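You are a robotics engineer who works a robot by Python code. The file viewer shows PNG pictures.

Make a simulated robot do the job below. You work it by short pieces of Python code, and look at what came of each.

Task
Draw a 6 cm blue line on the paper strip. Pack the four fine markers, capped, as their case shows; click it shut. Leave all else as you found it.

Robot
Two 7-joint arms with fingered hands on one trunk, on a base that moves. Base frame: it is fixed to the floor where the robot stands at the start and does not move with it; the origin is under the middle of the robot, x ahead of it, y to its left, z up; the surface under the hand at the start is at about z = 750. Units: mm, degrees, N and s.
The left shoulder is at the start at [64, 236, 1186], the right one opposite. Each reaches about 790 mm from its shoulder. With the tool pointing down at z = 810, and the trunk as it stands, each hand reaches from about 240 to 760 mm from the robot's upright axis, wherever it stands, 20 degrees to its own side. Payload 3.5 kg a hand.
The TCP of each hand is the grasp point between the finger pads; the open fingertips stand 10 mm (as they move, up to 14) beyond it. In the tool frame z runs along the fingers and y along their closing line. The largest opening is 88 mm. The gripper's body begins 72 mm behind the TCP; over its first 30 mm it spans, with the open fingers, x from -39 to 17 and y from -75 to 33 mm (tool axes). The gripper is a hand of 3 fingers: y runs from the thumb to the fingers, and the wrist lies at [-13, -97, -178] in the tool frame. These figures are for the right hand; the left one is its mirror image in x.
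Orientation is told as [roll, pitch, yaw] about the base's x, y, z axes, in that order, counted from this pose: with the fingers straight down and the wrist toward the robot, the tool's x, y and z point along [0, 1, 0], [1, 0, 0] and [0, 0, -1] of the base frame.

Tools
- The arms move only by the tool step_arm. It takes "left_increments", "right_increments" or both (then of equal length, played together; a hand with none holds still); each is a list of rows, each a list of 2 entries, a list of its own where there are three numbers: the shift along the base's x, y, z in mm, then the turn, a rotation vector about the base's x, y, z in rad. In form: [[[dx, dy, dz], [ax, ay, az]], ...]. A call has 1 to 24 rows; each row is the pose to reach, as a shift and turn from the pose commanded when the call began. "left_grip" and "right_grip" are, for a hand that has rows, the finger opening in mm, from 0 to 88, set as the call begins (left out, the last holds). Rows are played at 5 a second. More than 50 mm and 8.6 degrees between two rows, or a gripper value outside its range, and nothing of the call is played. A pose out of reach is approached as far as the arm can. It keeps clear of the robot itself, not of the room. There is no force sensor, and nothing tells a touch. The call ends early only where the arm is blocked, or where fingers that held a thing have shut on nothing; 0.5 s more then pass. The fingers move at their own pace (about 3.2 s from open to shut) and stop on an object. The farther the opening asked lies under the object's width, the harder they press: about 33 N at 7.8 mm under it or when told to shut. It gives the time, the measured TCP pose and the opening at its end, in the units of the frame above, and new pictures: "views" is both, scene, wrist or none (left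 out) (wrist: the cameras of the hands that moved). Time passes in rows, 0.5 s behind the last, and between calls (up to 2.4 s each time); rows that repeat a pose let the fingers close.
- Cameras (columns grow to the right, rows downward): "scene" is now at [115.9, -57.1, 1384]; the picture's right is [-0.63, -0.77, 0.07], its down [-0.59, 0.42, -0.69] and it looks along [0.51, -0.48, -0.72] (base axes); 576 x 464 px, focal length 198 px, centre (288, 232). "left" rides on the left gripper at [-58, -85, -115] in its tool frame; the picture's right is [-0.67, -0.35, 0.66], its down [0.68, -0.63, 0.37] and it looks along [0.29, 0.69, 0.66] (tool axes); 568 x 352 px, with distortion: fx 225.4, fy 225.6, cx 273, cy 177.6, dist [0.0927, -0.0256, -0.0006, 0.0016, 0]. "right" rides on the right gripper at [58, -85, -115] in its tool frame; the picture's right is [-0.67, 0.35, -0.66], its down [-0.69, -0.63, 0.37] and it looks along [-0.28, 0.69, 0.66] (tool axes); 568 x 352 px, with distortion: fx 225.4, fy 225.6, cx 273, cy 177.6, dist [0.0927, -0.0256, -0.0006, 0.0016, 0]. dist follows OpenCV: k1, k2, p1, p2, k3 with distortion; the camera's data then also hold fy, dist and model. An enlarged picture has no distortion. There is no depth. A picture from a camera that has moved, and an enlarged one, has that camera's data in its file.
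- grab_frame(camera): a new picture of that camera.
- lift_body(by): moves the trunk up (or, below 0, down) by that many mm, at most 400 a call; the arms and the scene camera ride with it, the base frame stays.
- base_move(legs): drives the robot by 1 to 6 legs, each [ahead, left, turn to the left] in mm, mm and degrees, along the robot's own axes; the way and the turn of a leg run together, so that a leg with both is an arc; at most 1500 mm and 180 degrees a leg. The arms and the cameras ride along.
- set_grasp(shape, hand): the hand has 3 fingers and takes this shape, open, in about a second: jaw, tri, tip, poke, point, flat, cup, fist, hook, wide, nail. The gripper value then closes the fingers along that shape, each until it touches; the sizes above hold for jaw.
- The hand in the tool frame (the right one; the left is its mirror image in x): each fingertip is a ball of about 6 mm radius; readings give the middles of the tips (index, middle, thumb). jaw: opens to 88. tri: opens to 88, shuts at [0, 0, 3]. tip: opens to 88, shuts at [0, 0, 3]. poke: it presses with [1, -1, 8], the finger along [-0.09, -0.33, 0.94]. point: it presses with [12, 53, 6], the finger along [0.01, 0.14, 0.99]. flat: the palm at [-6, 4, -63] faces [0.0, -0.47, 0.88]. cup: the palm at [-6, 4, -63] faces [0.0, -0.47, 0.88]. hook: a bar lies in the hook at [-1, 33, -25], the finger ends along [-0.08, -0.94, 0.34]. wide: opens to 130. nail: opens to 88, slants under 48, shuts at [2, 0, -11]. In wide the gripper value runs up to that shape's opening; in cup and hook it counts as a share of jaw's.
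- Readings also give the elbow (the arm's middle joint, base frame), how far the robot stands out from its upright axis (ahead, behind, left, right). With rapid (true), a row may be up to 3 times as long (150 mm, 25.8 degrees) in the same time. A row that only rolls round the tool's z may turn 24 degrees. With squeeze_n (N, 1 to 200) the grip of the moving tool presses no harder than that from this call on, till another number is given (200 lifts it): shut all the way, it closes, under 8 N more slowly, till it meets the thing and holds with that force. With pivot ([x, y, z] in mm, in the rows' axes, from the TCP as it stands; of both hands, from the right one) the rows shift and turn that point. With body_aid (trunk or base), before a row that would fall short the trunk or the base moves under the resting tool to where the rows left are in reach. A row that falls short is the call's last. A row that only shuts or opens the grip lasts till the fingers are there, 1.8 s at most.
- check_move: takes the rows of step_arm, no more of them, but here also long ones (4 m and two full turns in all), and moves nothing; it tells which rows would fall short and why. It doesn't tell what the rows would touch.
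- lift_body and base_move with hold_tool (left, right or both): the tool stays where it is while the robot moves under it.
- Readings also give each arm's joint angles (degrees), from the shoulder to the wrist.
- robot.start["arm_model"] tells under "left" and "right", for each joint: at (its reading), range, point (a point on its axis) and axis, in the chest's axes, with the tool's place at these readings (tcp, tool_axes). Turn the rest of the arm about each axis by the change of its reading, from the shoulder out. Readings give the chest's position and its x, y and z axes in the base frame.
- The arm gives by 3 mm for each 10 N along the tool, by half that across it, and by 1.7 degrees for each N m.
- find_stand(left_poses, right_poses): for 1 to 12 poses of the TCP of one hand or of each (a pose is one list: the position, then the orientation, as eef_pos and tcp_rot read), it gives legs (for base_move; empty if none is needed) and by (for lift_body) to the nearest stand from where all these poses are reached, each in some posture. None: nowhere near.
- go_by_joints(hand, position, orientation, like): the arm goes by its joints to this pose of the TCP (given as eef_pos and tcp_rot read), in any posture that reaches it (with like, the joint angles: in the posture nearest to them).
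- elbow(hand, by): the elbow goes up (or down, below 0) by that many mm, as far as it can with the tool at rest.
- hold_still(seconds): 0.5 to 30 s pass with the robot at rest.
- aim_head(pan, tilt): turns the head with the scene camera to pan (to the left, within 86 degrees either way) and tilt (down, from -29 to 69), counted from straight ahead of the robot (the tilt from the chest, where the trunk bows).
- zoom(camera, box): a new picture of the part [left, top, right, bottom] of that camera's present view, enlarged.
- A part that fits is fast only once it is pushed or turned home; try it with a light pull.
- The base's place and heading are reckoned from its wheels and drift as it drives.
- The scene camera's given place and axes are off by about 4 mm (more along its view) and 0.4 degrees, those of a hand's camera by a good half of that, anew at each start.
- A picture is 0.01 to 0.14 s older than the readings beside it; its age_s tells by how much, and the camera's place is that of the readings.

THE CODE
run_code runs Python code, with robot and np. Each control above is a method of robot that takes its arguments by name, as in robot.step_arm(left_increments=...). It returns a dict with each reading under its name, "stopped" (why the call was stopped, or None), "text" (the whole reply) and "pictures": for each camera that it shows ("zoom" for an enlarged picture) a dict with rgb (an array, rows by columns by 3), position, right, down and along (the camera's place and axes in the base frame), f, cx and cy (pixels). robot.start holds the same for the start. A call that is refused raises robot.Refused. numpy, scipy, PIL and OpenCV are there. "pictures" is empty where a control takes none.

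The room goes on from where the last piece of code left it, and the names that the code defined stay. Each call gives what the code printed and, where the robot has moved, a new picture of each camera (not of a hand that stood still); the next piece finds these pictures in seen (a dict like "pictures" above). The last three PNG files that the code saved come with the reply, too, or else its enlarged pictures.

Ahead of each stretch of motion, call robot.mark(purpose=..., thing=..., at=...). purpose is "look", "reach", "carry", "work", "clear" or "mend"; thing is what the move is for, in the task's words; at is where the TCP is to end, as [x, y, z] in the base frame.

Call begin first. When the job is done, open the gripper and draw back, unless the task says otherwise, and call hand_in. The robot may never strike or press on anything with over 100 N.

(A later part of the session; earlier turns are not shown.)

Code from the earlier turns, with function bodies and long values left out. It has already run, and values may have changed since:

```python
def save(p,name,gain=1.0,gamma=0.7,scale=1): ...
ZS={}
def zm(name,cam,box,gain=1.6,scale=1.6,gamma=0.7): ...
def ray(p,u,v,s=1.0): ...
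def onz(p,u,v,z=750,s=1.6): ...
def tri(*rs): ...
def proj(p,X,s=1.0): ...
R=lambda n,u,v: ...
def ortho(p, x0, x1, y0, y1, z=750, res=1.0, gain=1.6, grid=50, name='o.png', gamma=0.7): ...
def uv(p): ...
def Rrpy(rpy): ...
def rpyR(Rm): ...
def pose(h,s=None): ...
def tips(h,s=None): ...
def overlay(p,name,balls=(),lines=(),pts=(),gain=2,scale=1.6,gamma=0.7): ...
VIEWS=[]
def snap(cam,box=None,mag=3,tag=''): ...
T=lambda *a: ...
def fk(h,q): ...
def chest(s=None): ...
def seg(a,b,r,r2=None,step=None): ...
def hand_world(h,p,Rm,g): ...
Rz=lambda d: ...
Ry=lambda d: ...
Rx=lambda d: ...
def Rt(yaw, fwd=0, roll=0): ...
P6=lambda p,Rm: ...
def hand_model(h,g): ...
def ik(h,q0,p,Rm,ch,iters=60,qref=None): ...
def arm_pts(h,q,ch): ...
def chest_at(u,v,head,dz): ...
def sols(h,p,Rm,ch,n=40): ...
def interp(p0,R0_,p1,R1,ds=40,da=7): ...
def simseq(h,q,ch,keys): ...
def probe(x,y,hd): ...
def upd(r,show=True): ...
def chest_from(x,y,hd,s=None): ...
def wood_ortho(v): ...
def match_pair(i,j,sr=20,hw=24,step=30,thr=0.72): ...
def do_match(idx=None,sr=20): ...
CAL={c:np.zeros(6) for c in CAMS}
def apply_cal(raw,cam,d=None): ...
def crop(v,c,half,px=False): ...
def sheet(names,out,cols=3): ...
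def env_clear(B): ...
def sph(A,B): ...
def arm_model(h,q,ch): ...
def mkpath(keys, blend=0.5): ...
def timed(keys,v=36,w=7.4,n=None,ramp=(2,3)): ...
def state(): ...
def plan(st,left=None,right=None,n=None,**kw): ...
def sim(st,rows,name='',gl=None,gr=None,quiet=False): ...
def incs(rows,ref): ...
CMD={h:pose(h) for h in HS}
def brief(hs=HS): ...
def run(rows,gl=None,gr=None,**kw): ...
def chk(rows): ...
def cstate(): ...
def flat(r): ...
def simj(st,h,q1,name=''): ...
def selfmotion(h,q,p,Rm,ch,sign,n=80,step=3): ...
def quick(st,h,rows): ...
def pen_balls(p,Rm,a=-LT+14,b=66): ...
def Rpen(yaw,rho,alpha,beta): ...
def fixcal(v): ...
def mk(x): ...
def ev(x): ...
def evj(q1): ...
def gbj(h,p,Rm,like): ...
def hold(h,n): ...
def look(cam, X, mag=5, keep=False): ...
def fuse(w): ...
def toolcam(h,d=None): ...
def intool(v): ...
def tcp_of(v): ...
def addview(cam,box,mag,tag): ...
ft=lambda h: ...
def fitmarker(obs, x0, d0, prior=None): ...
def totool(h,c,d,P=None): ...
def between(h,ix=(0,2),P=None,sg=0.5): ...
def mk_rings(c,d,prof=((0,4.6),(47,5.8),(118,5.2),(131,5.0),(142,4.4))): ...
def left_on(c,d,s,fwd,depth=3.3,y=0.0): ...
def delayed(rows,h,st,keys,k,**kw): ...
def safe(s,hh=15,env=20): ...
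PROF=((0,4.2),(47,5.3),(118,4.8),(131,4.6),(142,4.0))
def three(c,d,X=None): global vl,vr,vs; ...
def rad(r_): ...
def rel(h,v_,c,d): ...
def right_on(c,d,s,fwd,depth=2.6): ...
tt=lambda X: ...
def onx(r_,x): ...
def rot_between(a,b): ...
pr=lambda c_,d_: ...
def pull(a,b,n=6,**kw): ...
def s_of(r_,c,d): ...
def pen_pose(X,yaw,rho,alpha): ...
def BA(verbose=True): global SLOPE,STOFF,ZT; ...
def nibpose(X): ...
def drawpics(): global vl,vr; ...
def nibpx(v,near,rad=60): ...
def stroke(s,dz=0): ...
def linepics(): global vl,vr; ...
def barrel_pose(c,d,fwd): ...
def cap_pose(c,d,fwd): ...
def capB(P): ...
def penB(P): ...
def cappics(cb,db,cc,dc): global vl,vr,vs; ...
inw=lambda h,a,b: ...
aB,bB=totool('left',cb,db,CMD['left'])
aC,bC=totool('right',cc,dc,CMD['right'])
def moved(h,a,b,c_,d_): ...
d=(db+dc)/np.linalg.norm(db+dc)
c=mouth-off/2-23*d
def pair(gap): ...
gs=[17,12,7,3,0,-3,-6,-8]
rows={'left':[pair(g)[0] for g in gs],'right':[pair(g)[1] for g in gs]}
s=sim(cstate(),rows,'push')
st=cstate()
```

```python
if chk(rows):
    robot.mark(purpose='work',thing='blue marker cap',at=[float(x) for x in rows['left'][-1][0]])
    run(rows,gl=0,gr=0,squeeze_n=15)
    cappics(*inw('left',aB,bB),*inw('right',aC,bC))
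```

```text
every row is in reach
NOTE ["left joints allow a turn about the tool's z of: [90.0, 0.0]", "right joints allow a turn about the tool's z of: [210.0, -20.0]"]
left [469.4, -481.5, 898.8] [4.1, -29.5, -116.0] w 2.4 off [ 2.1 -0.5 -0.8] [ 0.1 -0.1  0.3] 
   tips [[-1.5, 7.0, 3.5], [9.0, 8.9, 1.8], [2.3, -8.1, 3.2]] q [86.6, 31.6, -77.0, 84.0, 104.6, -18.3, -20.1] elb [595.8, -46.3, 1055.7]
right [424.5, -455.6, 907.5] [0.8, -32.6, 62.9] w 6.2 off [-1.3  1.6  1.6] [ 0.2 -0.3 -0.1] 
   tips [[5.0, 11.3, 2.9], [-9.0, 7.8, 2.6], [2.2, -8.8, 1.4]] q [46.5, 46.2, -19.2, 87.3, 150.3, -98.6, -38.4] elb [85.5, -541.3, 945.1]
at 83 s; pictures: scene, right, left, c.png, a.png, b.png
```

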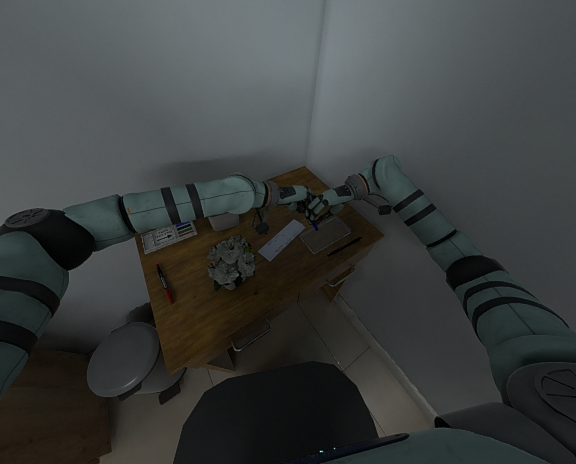

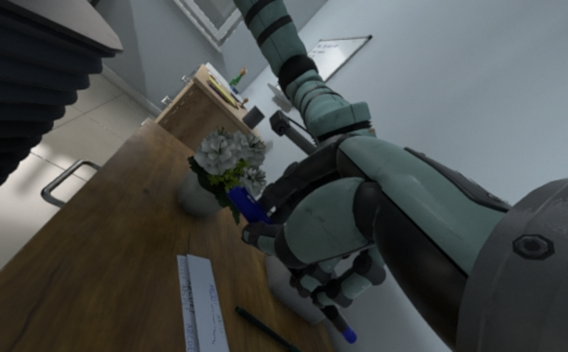

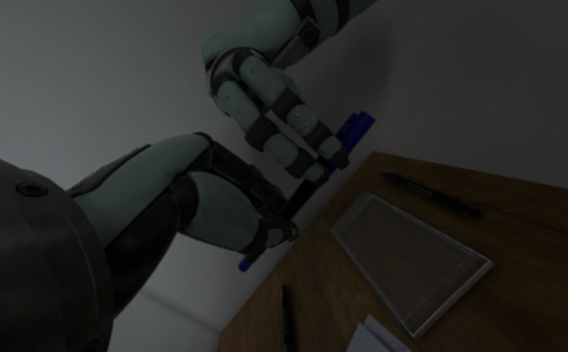

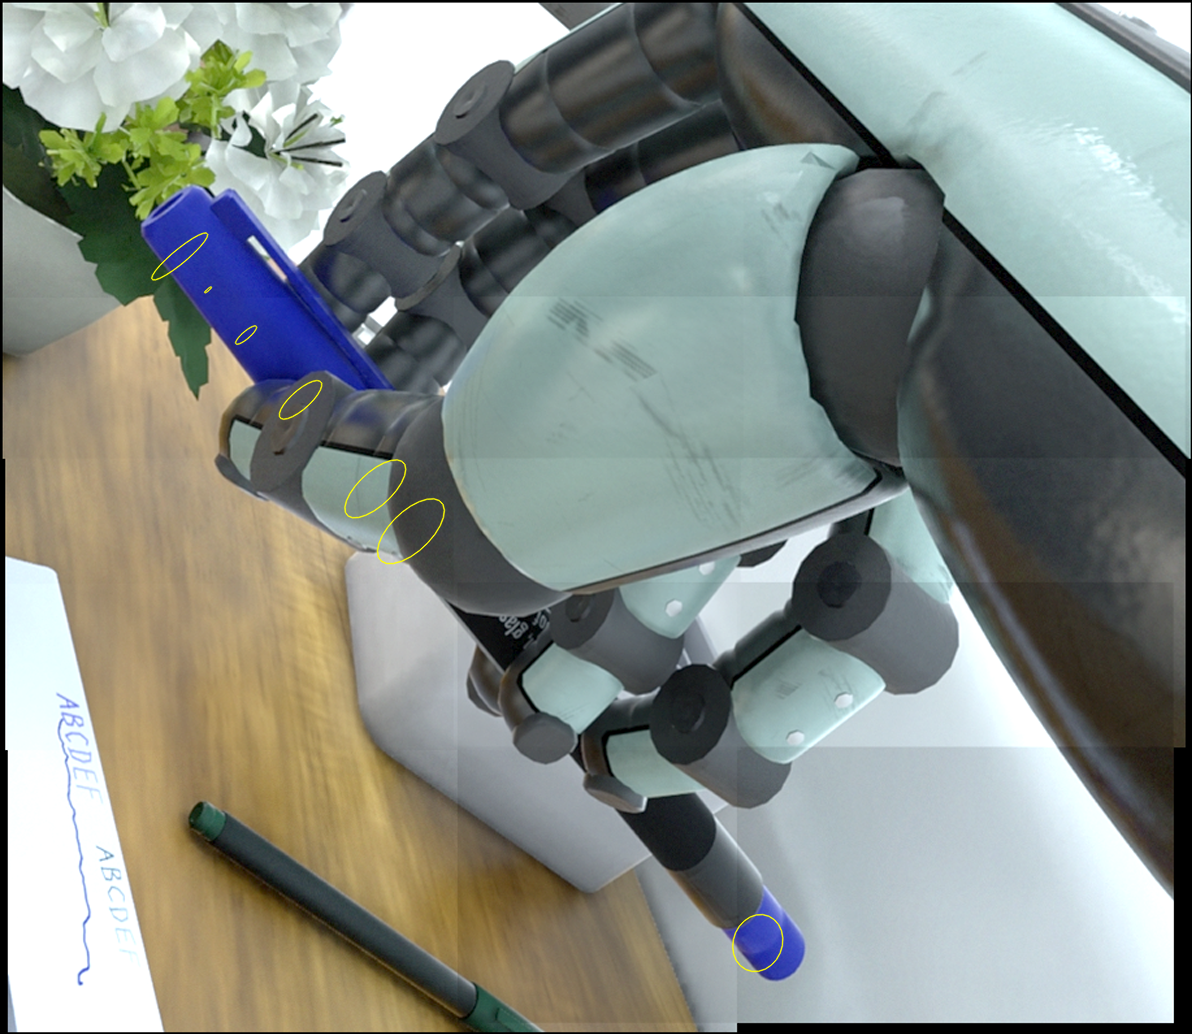

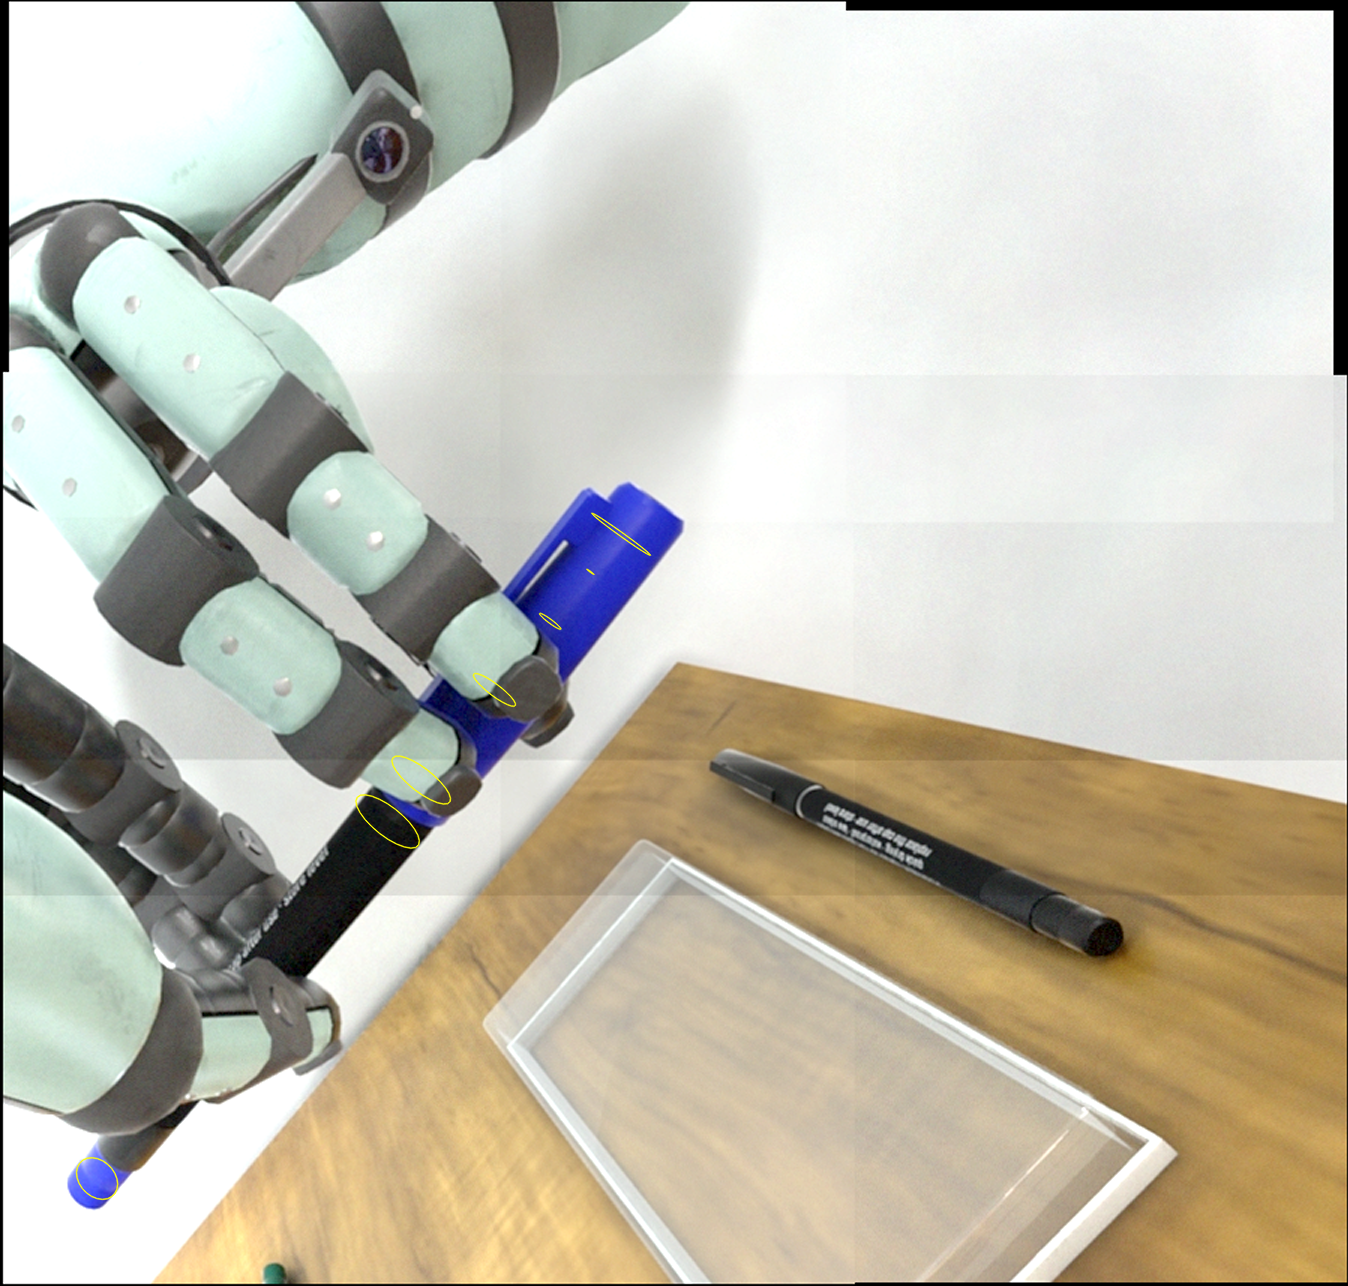

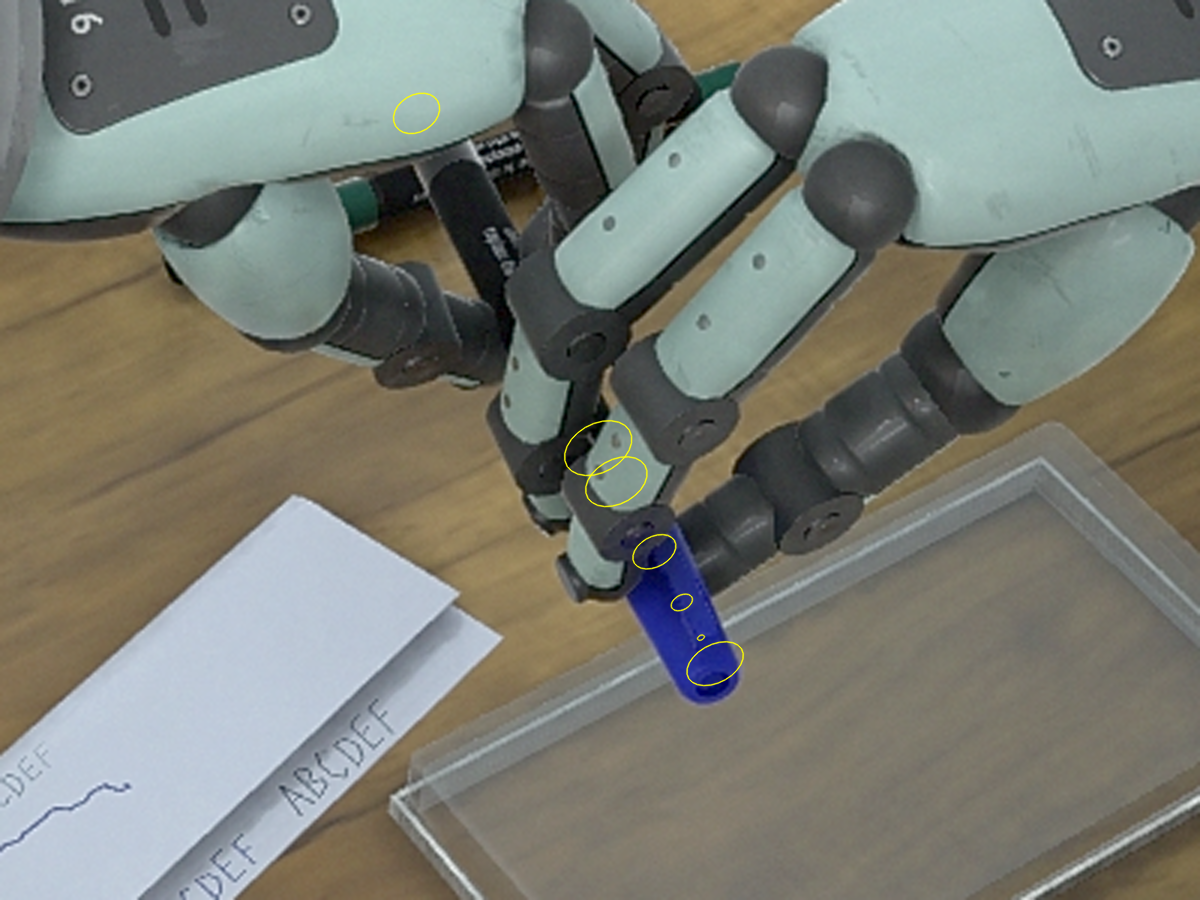

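```python
print(PROF)
cb,db=inw('left',aB,bB)
v=look('left',cb+52*db,6); v=crop(v,cb+52*db,(150,150)); overlay(v,'a.png',scale=3.5,gain=6)
```

```text
((0, 4.2), (47, 5.3), (118, 4.8), (131, 4.6), (142, 4.0))
at 83 s; pictures: a.png
```

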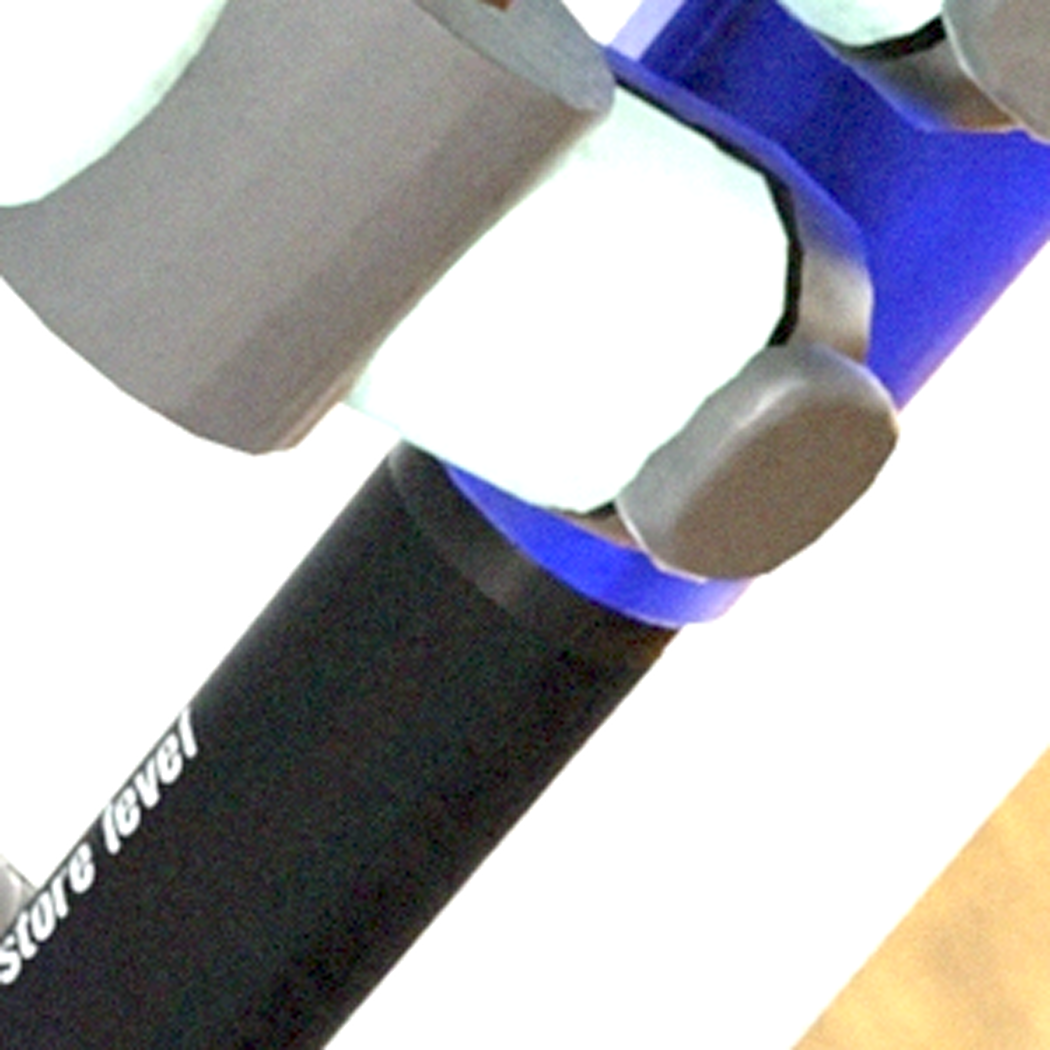

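```python
gs=[-4,0,3,4]
rows={'left':[pair(g)[0] for g in gs],'right':[pair(g)[1] for g in gs]}
robot.mark(purpose='work',thing='blue marker cap',at=[float(x) for x in rows['left'][-1][0]])
run(rows)
cappics(*inw('left',aB,bB),*inw('right',aC,bC))
cb,db=inw('left',aB,bB)
v=look('left',cb+52*db,6); v=crop(v,cb+52*db,(150,150)); overlay(v,'b.png',scale=3,gain=6)
```

```text
NOTE ["left joints allow a turn about the tool's z of: [80.0, 0.0]", "right joints allow a turn about the tool's z of: [210.0, -20.0]"]
left [471.1, -483.7, 899.6] [3.9, -29.6, -116.1] w 1.8 off [-1.4  0.3  0.7] [0.1 0.1 0.1] 
   tips [[-5.1, 6.1, 3.8], [9.1, 9.2, 2.8], [-2.4, -7.4, 3.2]] q [85.7, 31.2, -75.5, 83.1, 106.4, -19.9, -22.2] elb [597.0, -42.4, 1050.1]
right [421.4, -455.6, 907.3] [0.9, -32.5, 62.7] w 5.8 off [ 0.7 -1.5  0.7] [ 0.1 -0.2 -0.2] 
   tips [[5.3, 8.7, 3.1], [-8.8, 9.4, 4.5], [-1.2, -9.2, 1.2]] q [45.8, 46.7, -18.8, 88.5, 150.1, -98.1, -38.2] elb [80.0, -540.9, 943.7]
at 84 s; pictures: scene, right, c.png, a.png, b.png
```

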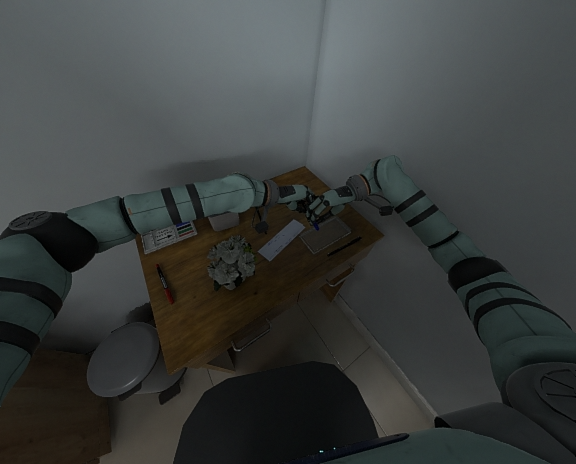

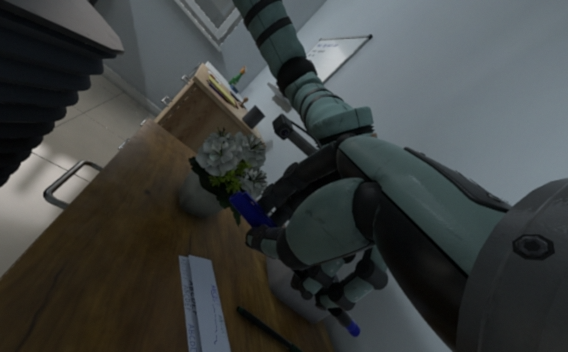

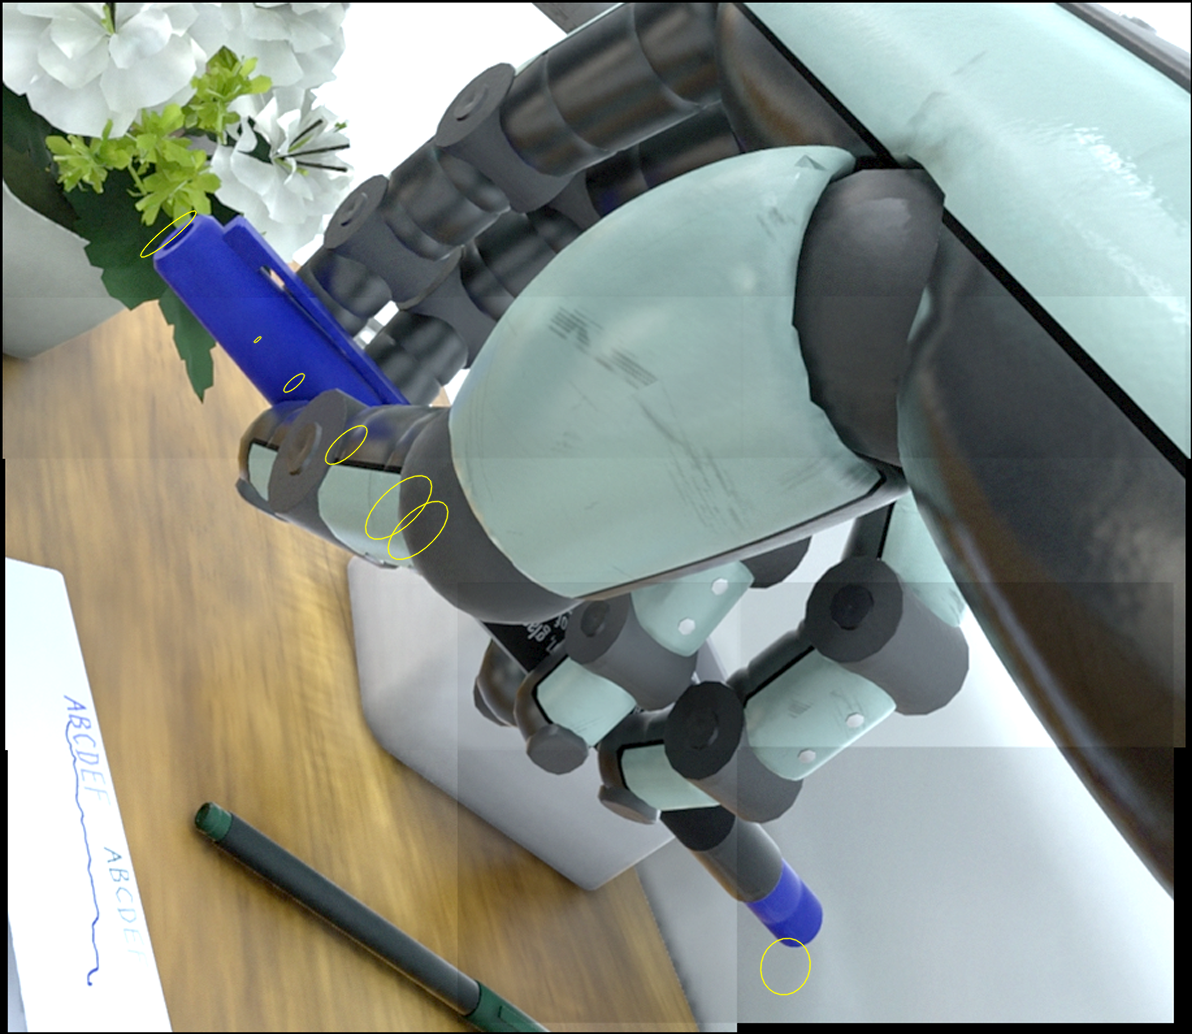

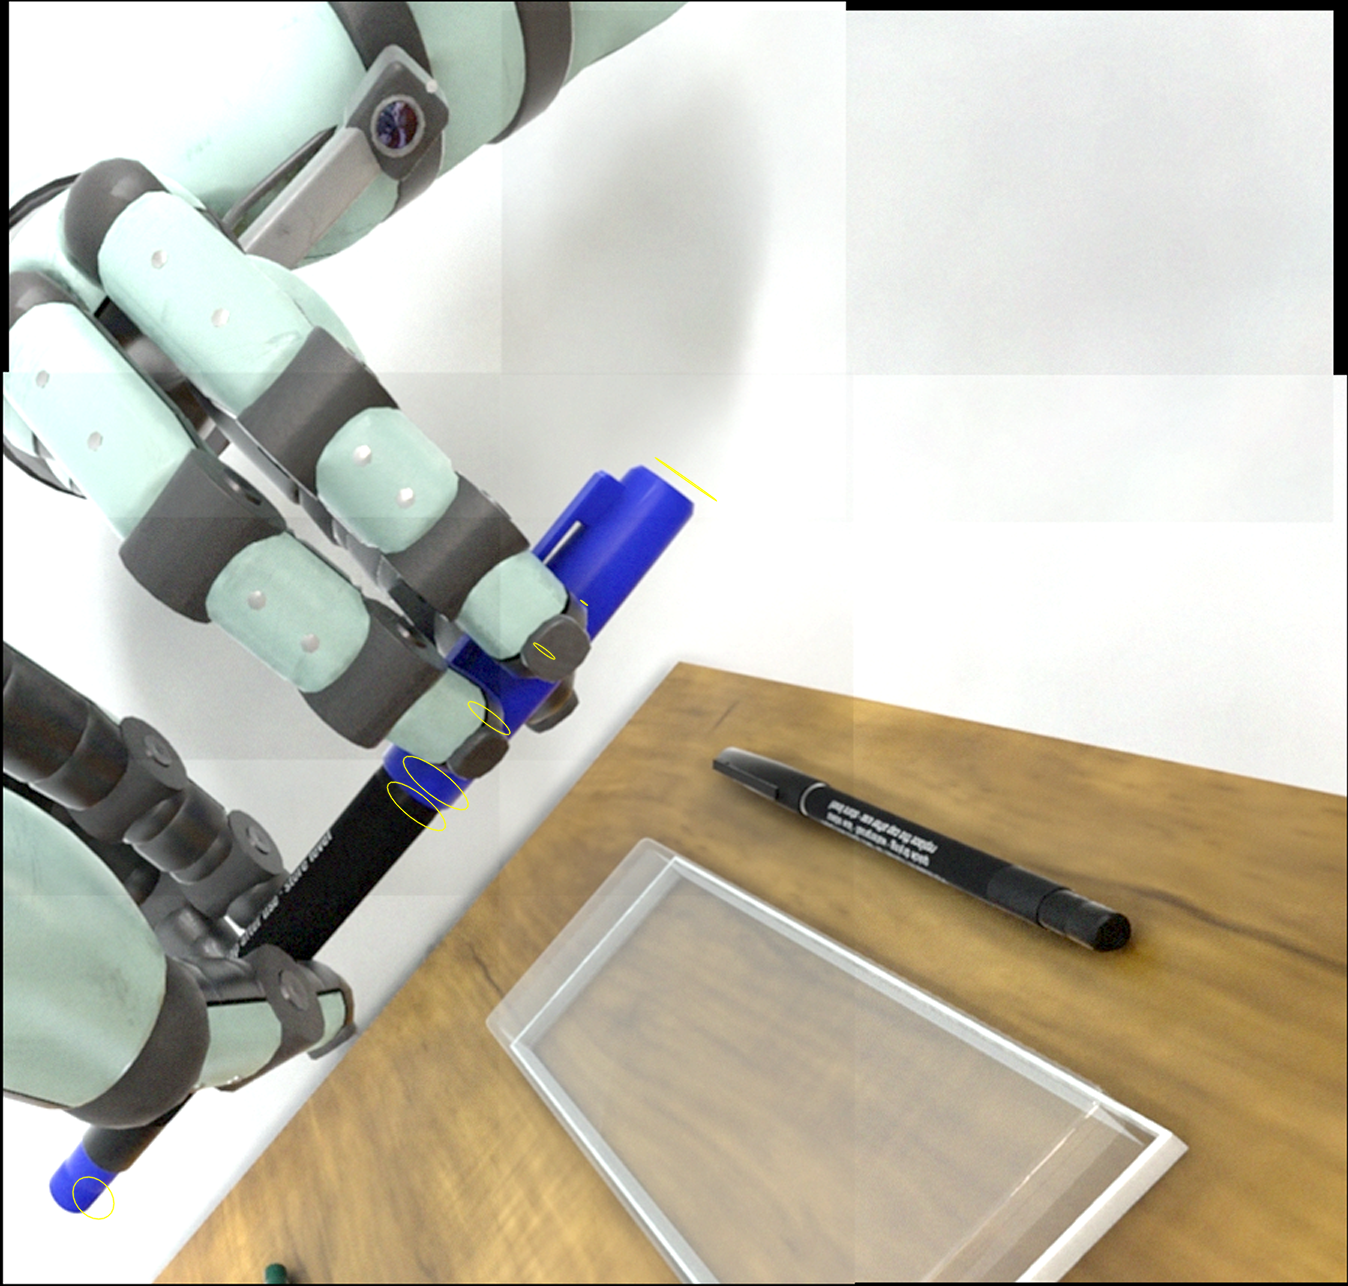

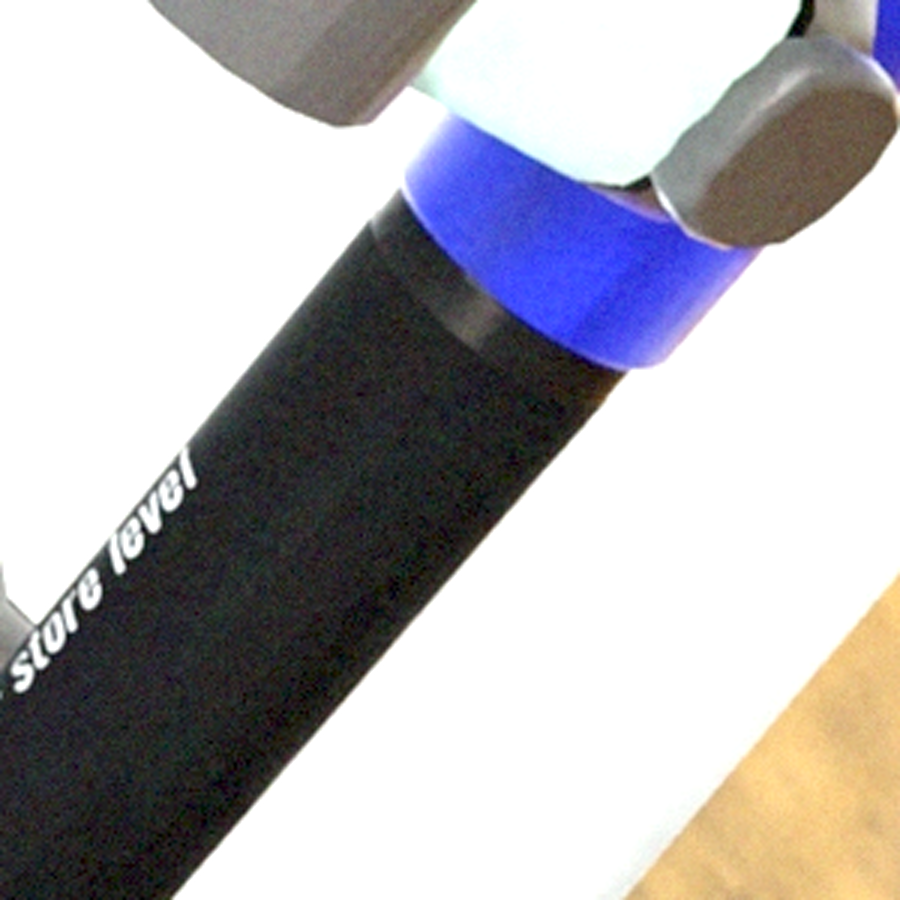

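```python
print(len(VIEWS)); 
CC=np.array([800,-185,755.])
for i,v in enumerate(VIEWS):
    q=proj(v,CC)[0]; print(i,v.get('tag'),v.get('cam'),v['rgb'].shape,v['position'],round(v['f']),q, v.get('stand'))
print(ZS.keys())
v=ZS['caseA']; print(v['rgb'].shape,v['position'],v['f'])
overlay(v,'a.png',scale=2.5,gain=2)
v=look('scene',CC,6); overlay(v,'b.png',scale=2.5,gain=2)
```

```text
18
0 start scene (799, 1068, 3) [ 115.4  -53.  1382.5] 984 [180.8 257.8] 0
1 start right (1038, 1179, 3) [ 274.5 -375.5  983.8] 691 [656.9 -46.4] 0
2 start left (1041, 758, 3) [ 432.3 -136.2 1248.4] 698 [185.  421.1] 0
3 low scene (803, 1098, 3) [ 158.4  -53.1 1300.1] 989 [161.4 203.2] 0
4 low left (1042, 845, 3) [ 460.6 -136.1 1140.4] 698 [192.7 329.8] 0
5 A scene (852, 1348, 3) [ 175.3  -15.6 1296.7] 989 [835.3 293.5] 0
6 A scene (902, 1298, 3) [ 251.3 -158.9 1295.6] 989 [218.5 369.5] 1
7 A left (932, 1135, 3) [ 409.7 -425.9 1139.1] 694 [130.1 826.6] 1
8 A right (1039, 1557, 3) [ 272.9 -377.2  985. ] 694 [654.7 -52.6] 1
9 A2 scene (973, 1416, 3) [ 250.5 -157.4 1297. ] 984 [220.  418.6] 1
10 A2 left (1046, 992, 3) [ 502.5 -206.9 1100.2] 699 [ 585.4 2741.3] 1
11 A2 right (1038, 974, 3) [ 168.4 -448.6  997.7] 691 [392.4 159.9] 1
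12 preblue right (982, 1069, 3) [ 552.3 -423.2  892.8] 690 [-1047.6 -1238. ] 1
13 preblue scene (464, 576, 3) [ 252.5 -157.  1297. ] 1179 [-478.1  413.5] 1
14 preblue2 right (982, 1069, 3) [ 545.9 -434.7  880.9] 690 [-1290.7 -1573. ] 1
15 draw left (912, 1032, 3) [ 411.1 -438.2  826.3] 693 [388.8 841.7] 1
16 hold right (746, 1266, 3) [ 421.2 -585.8  859.9] 690 [917.2 106.7] 1
17 draw scene (658, 721, 3) [ 251.1 -158.7 1297.9] 1184 [-421.7  323.6] 1
dict_keys(['case', 'pens', 'paper', 'lid', 'red', 'holder', 'r_lid', 'r_paper', 'l_case', 'r_lid1', 'r_lid2', 'floor', 'ft_right', 'ft_left', 'floor2', 'caseA', 'case4', 'case7', 'trunk'])
(464, 576, 3) [ 250.4 -159.1 1296.1] 1189.6
at 84 s; pictures: a.png, b.png
```

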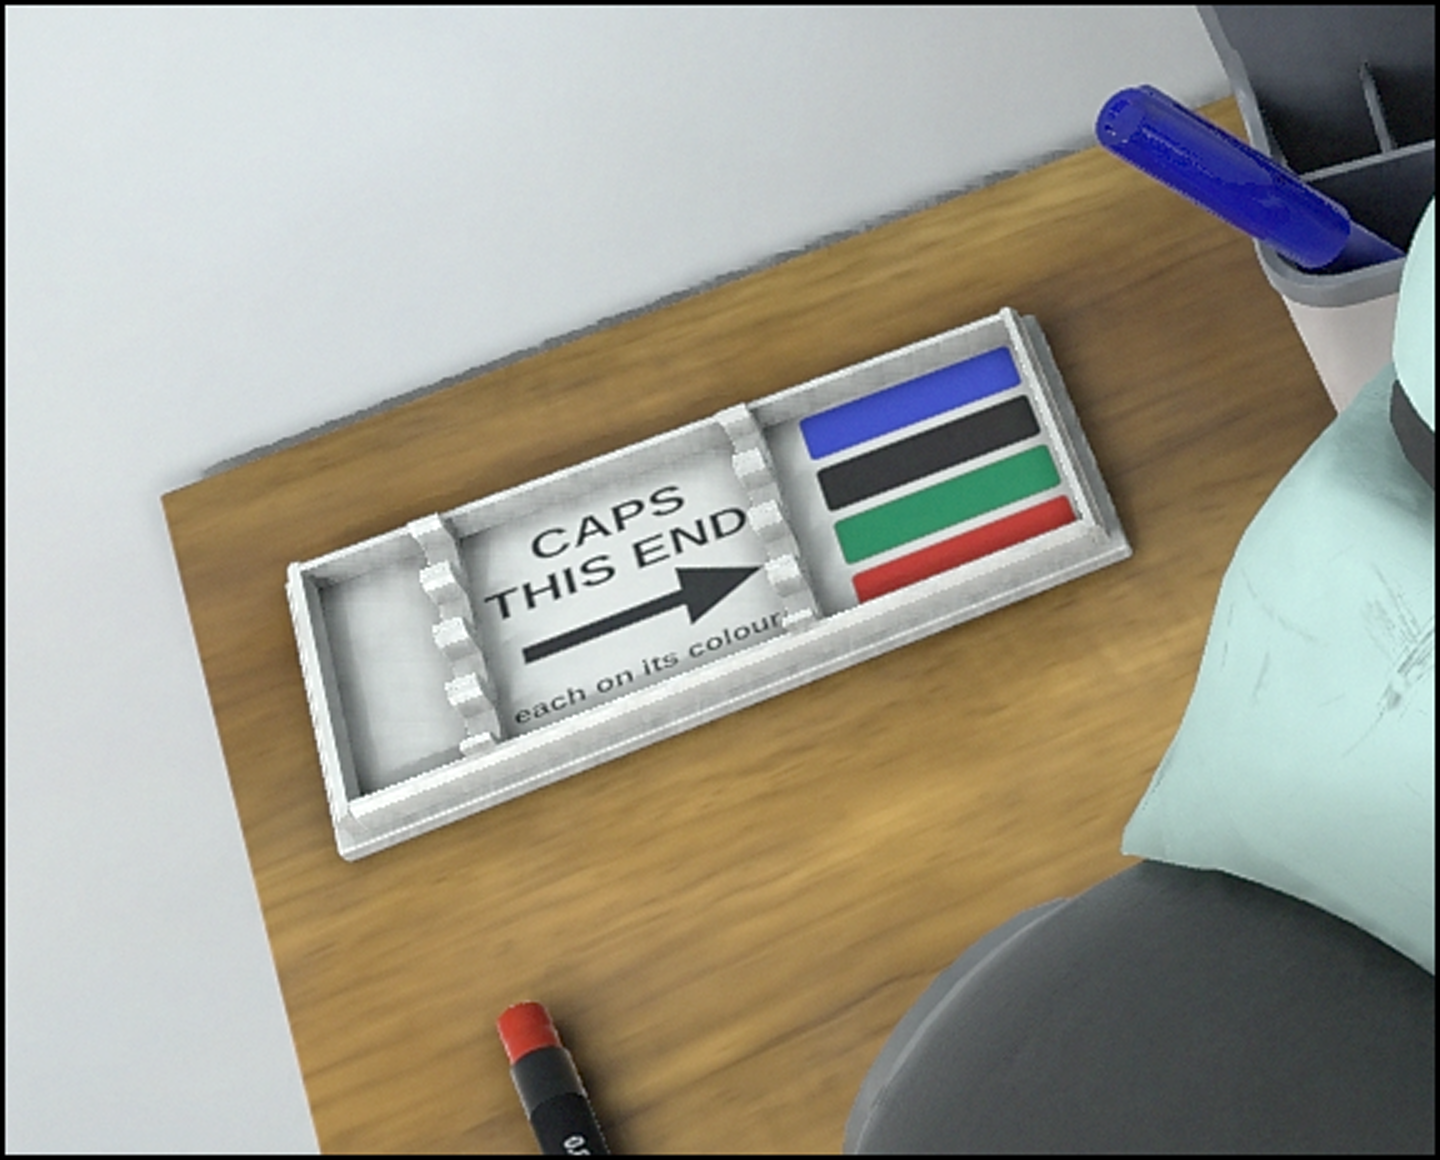

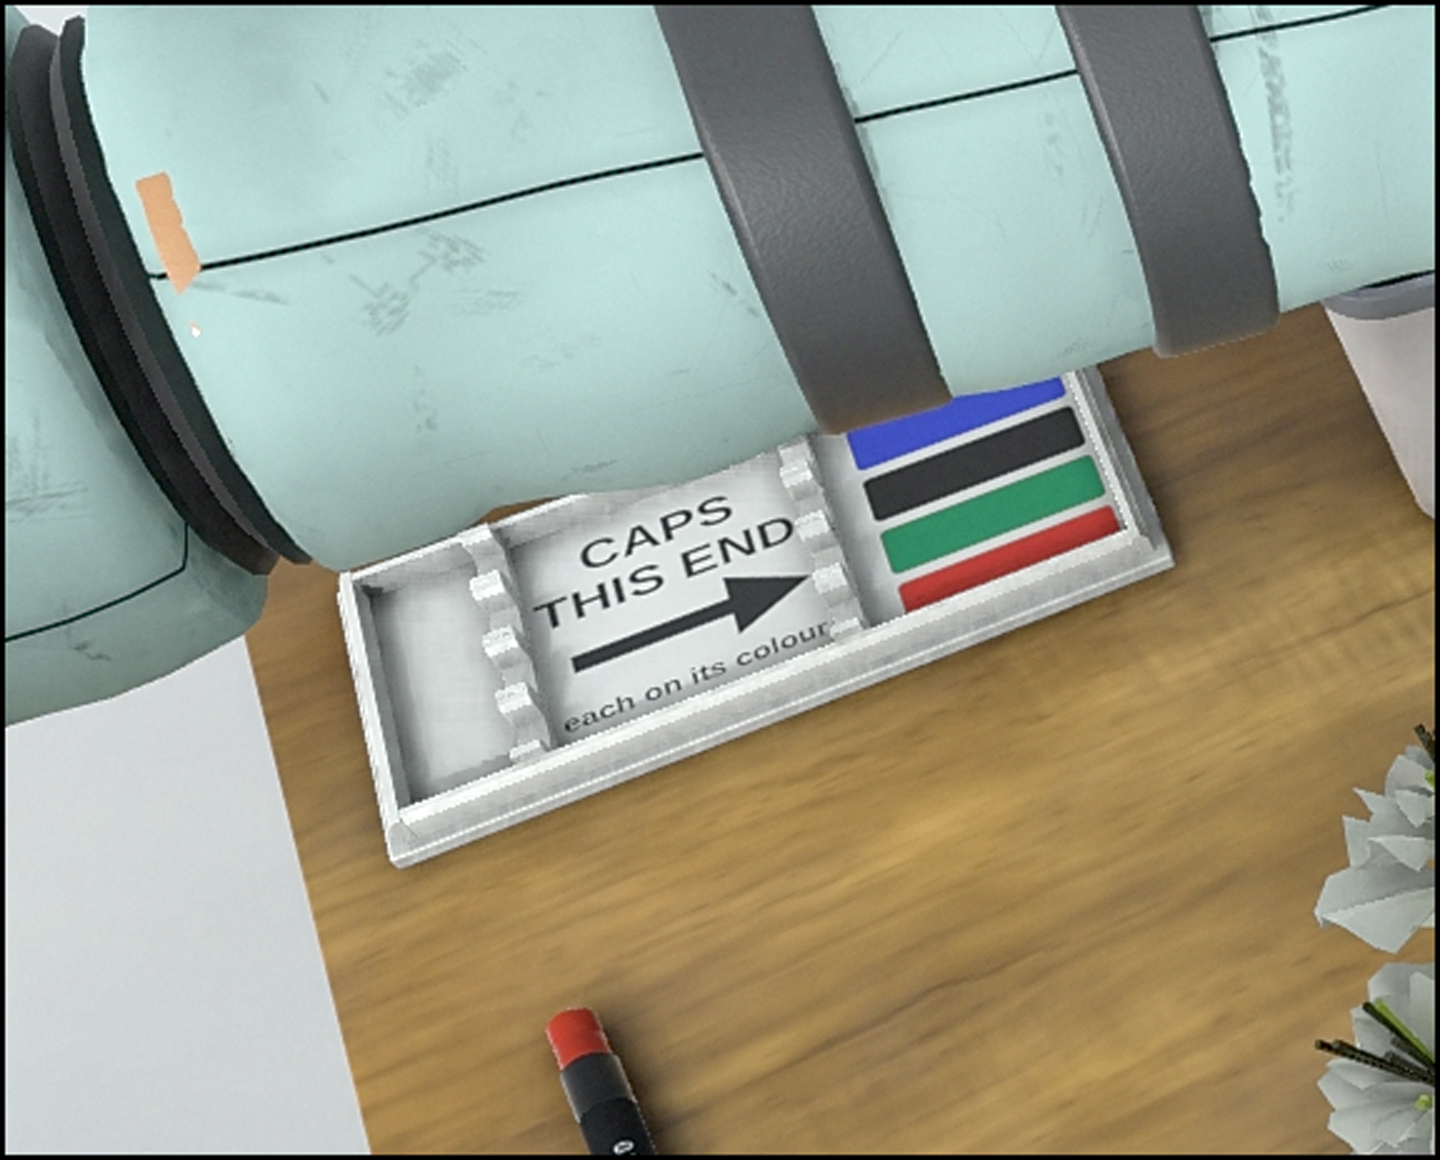

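```python
for k in ['case4','case7','l_case','case']:
    v=ZS[k]; print(k,v['rgb'].shape,v['position'],v['f'])
c4=crop(VIEWS[4],CC,(150,110)); overlay(c4,'a.png',scale=4,gain=3)
c7=crop(VIEWS[7],CC,(150,110)); overlay(c7,'b.png',scale=4,gain=3)
c9=crop(VIEWS[9],CC,(170,120)); overlay(c9,'c.png',scale=4,gain=1.8)
print(STOFF,CAL)
```

```text
case4 (260, 300, 3) [ 460.2 -135.4 1140.5] 697.7
case7 (240, 240, 3) [ 410.  -425.9 1139. ] 694.1
l_case (351, 568, 3) [ 433.8 -133.6 1247.5] 944.0
case (464, 576, 3) [ 115.9  -57.1 1384. ] 2190.4
{0: array([-1.4, -2.9, -0.4])} {'scene': array([-2.4,  3.5, -1.8, -0.3,  0. ,  0. ]), 'left': array([ 0.6,  0.5, -3.1, -0.1, -0.1, -0.1]), 'right': array([ 0.1, -2.1,  4.4,  0. , -0.1,  0.1])}
at 84 s; pictures: a.png, b.png, c.png
```

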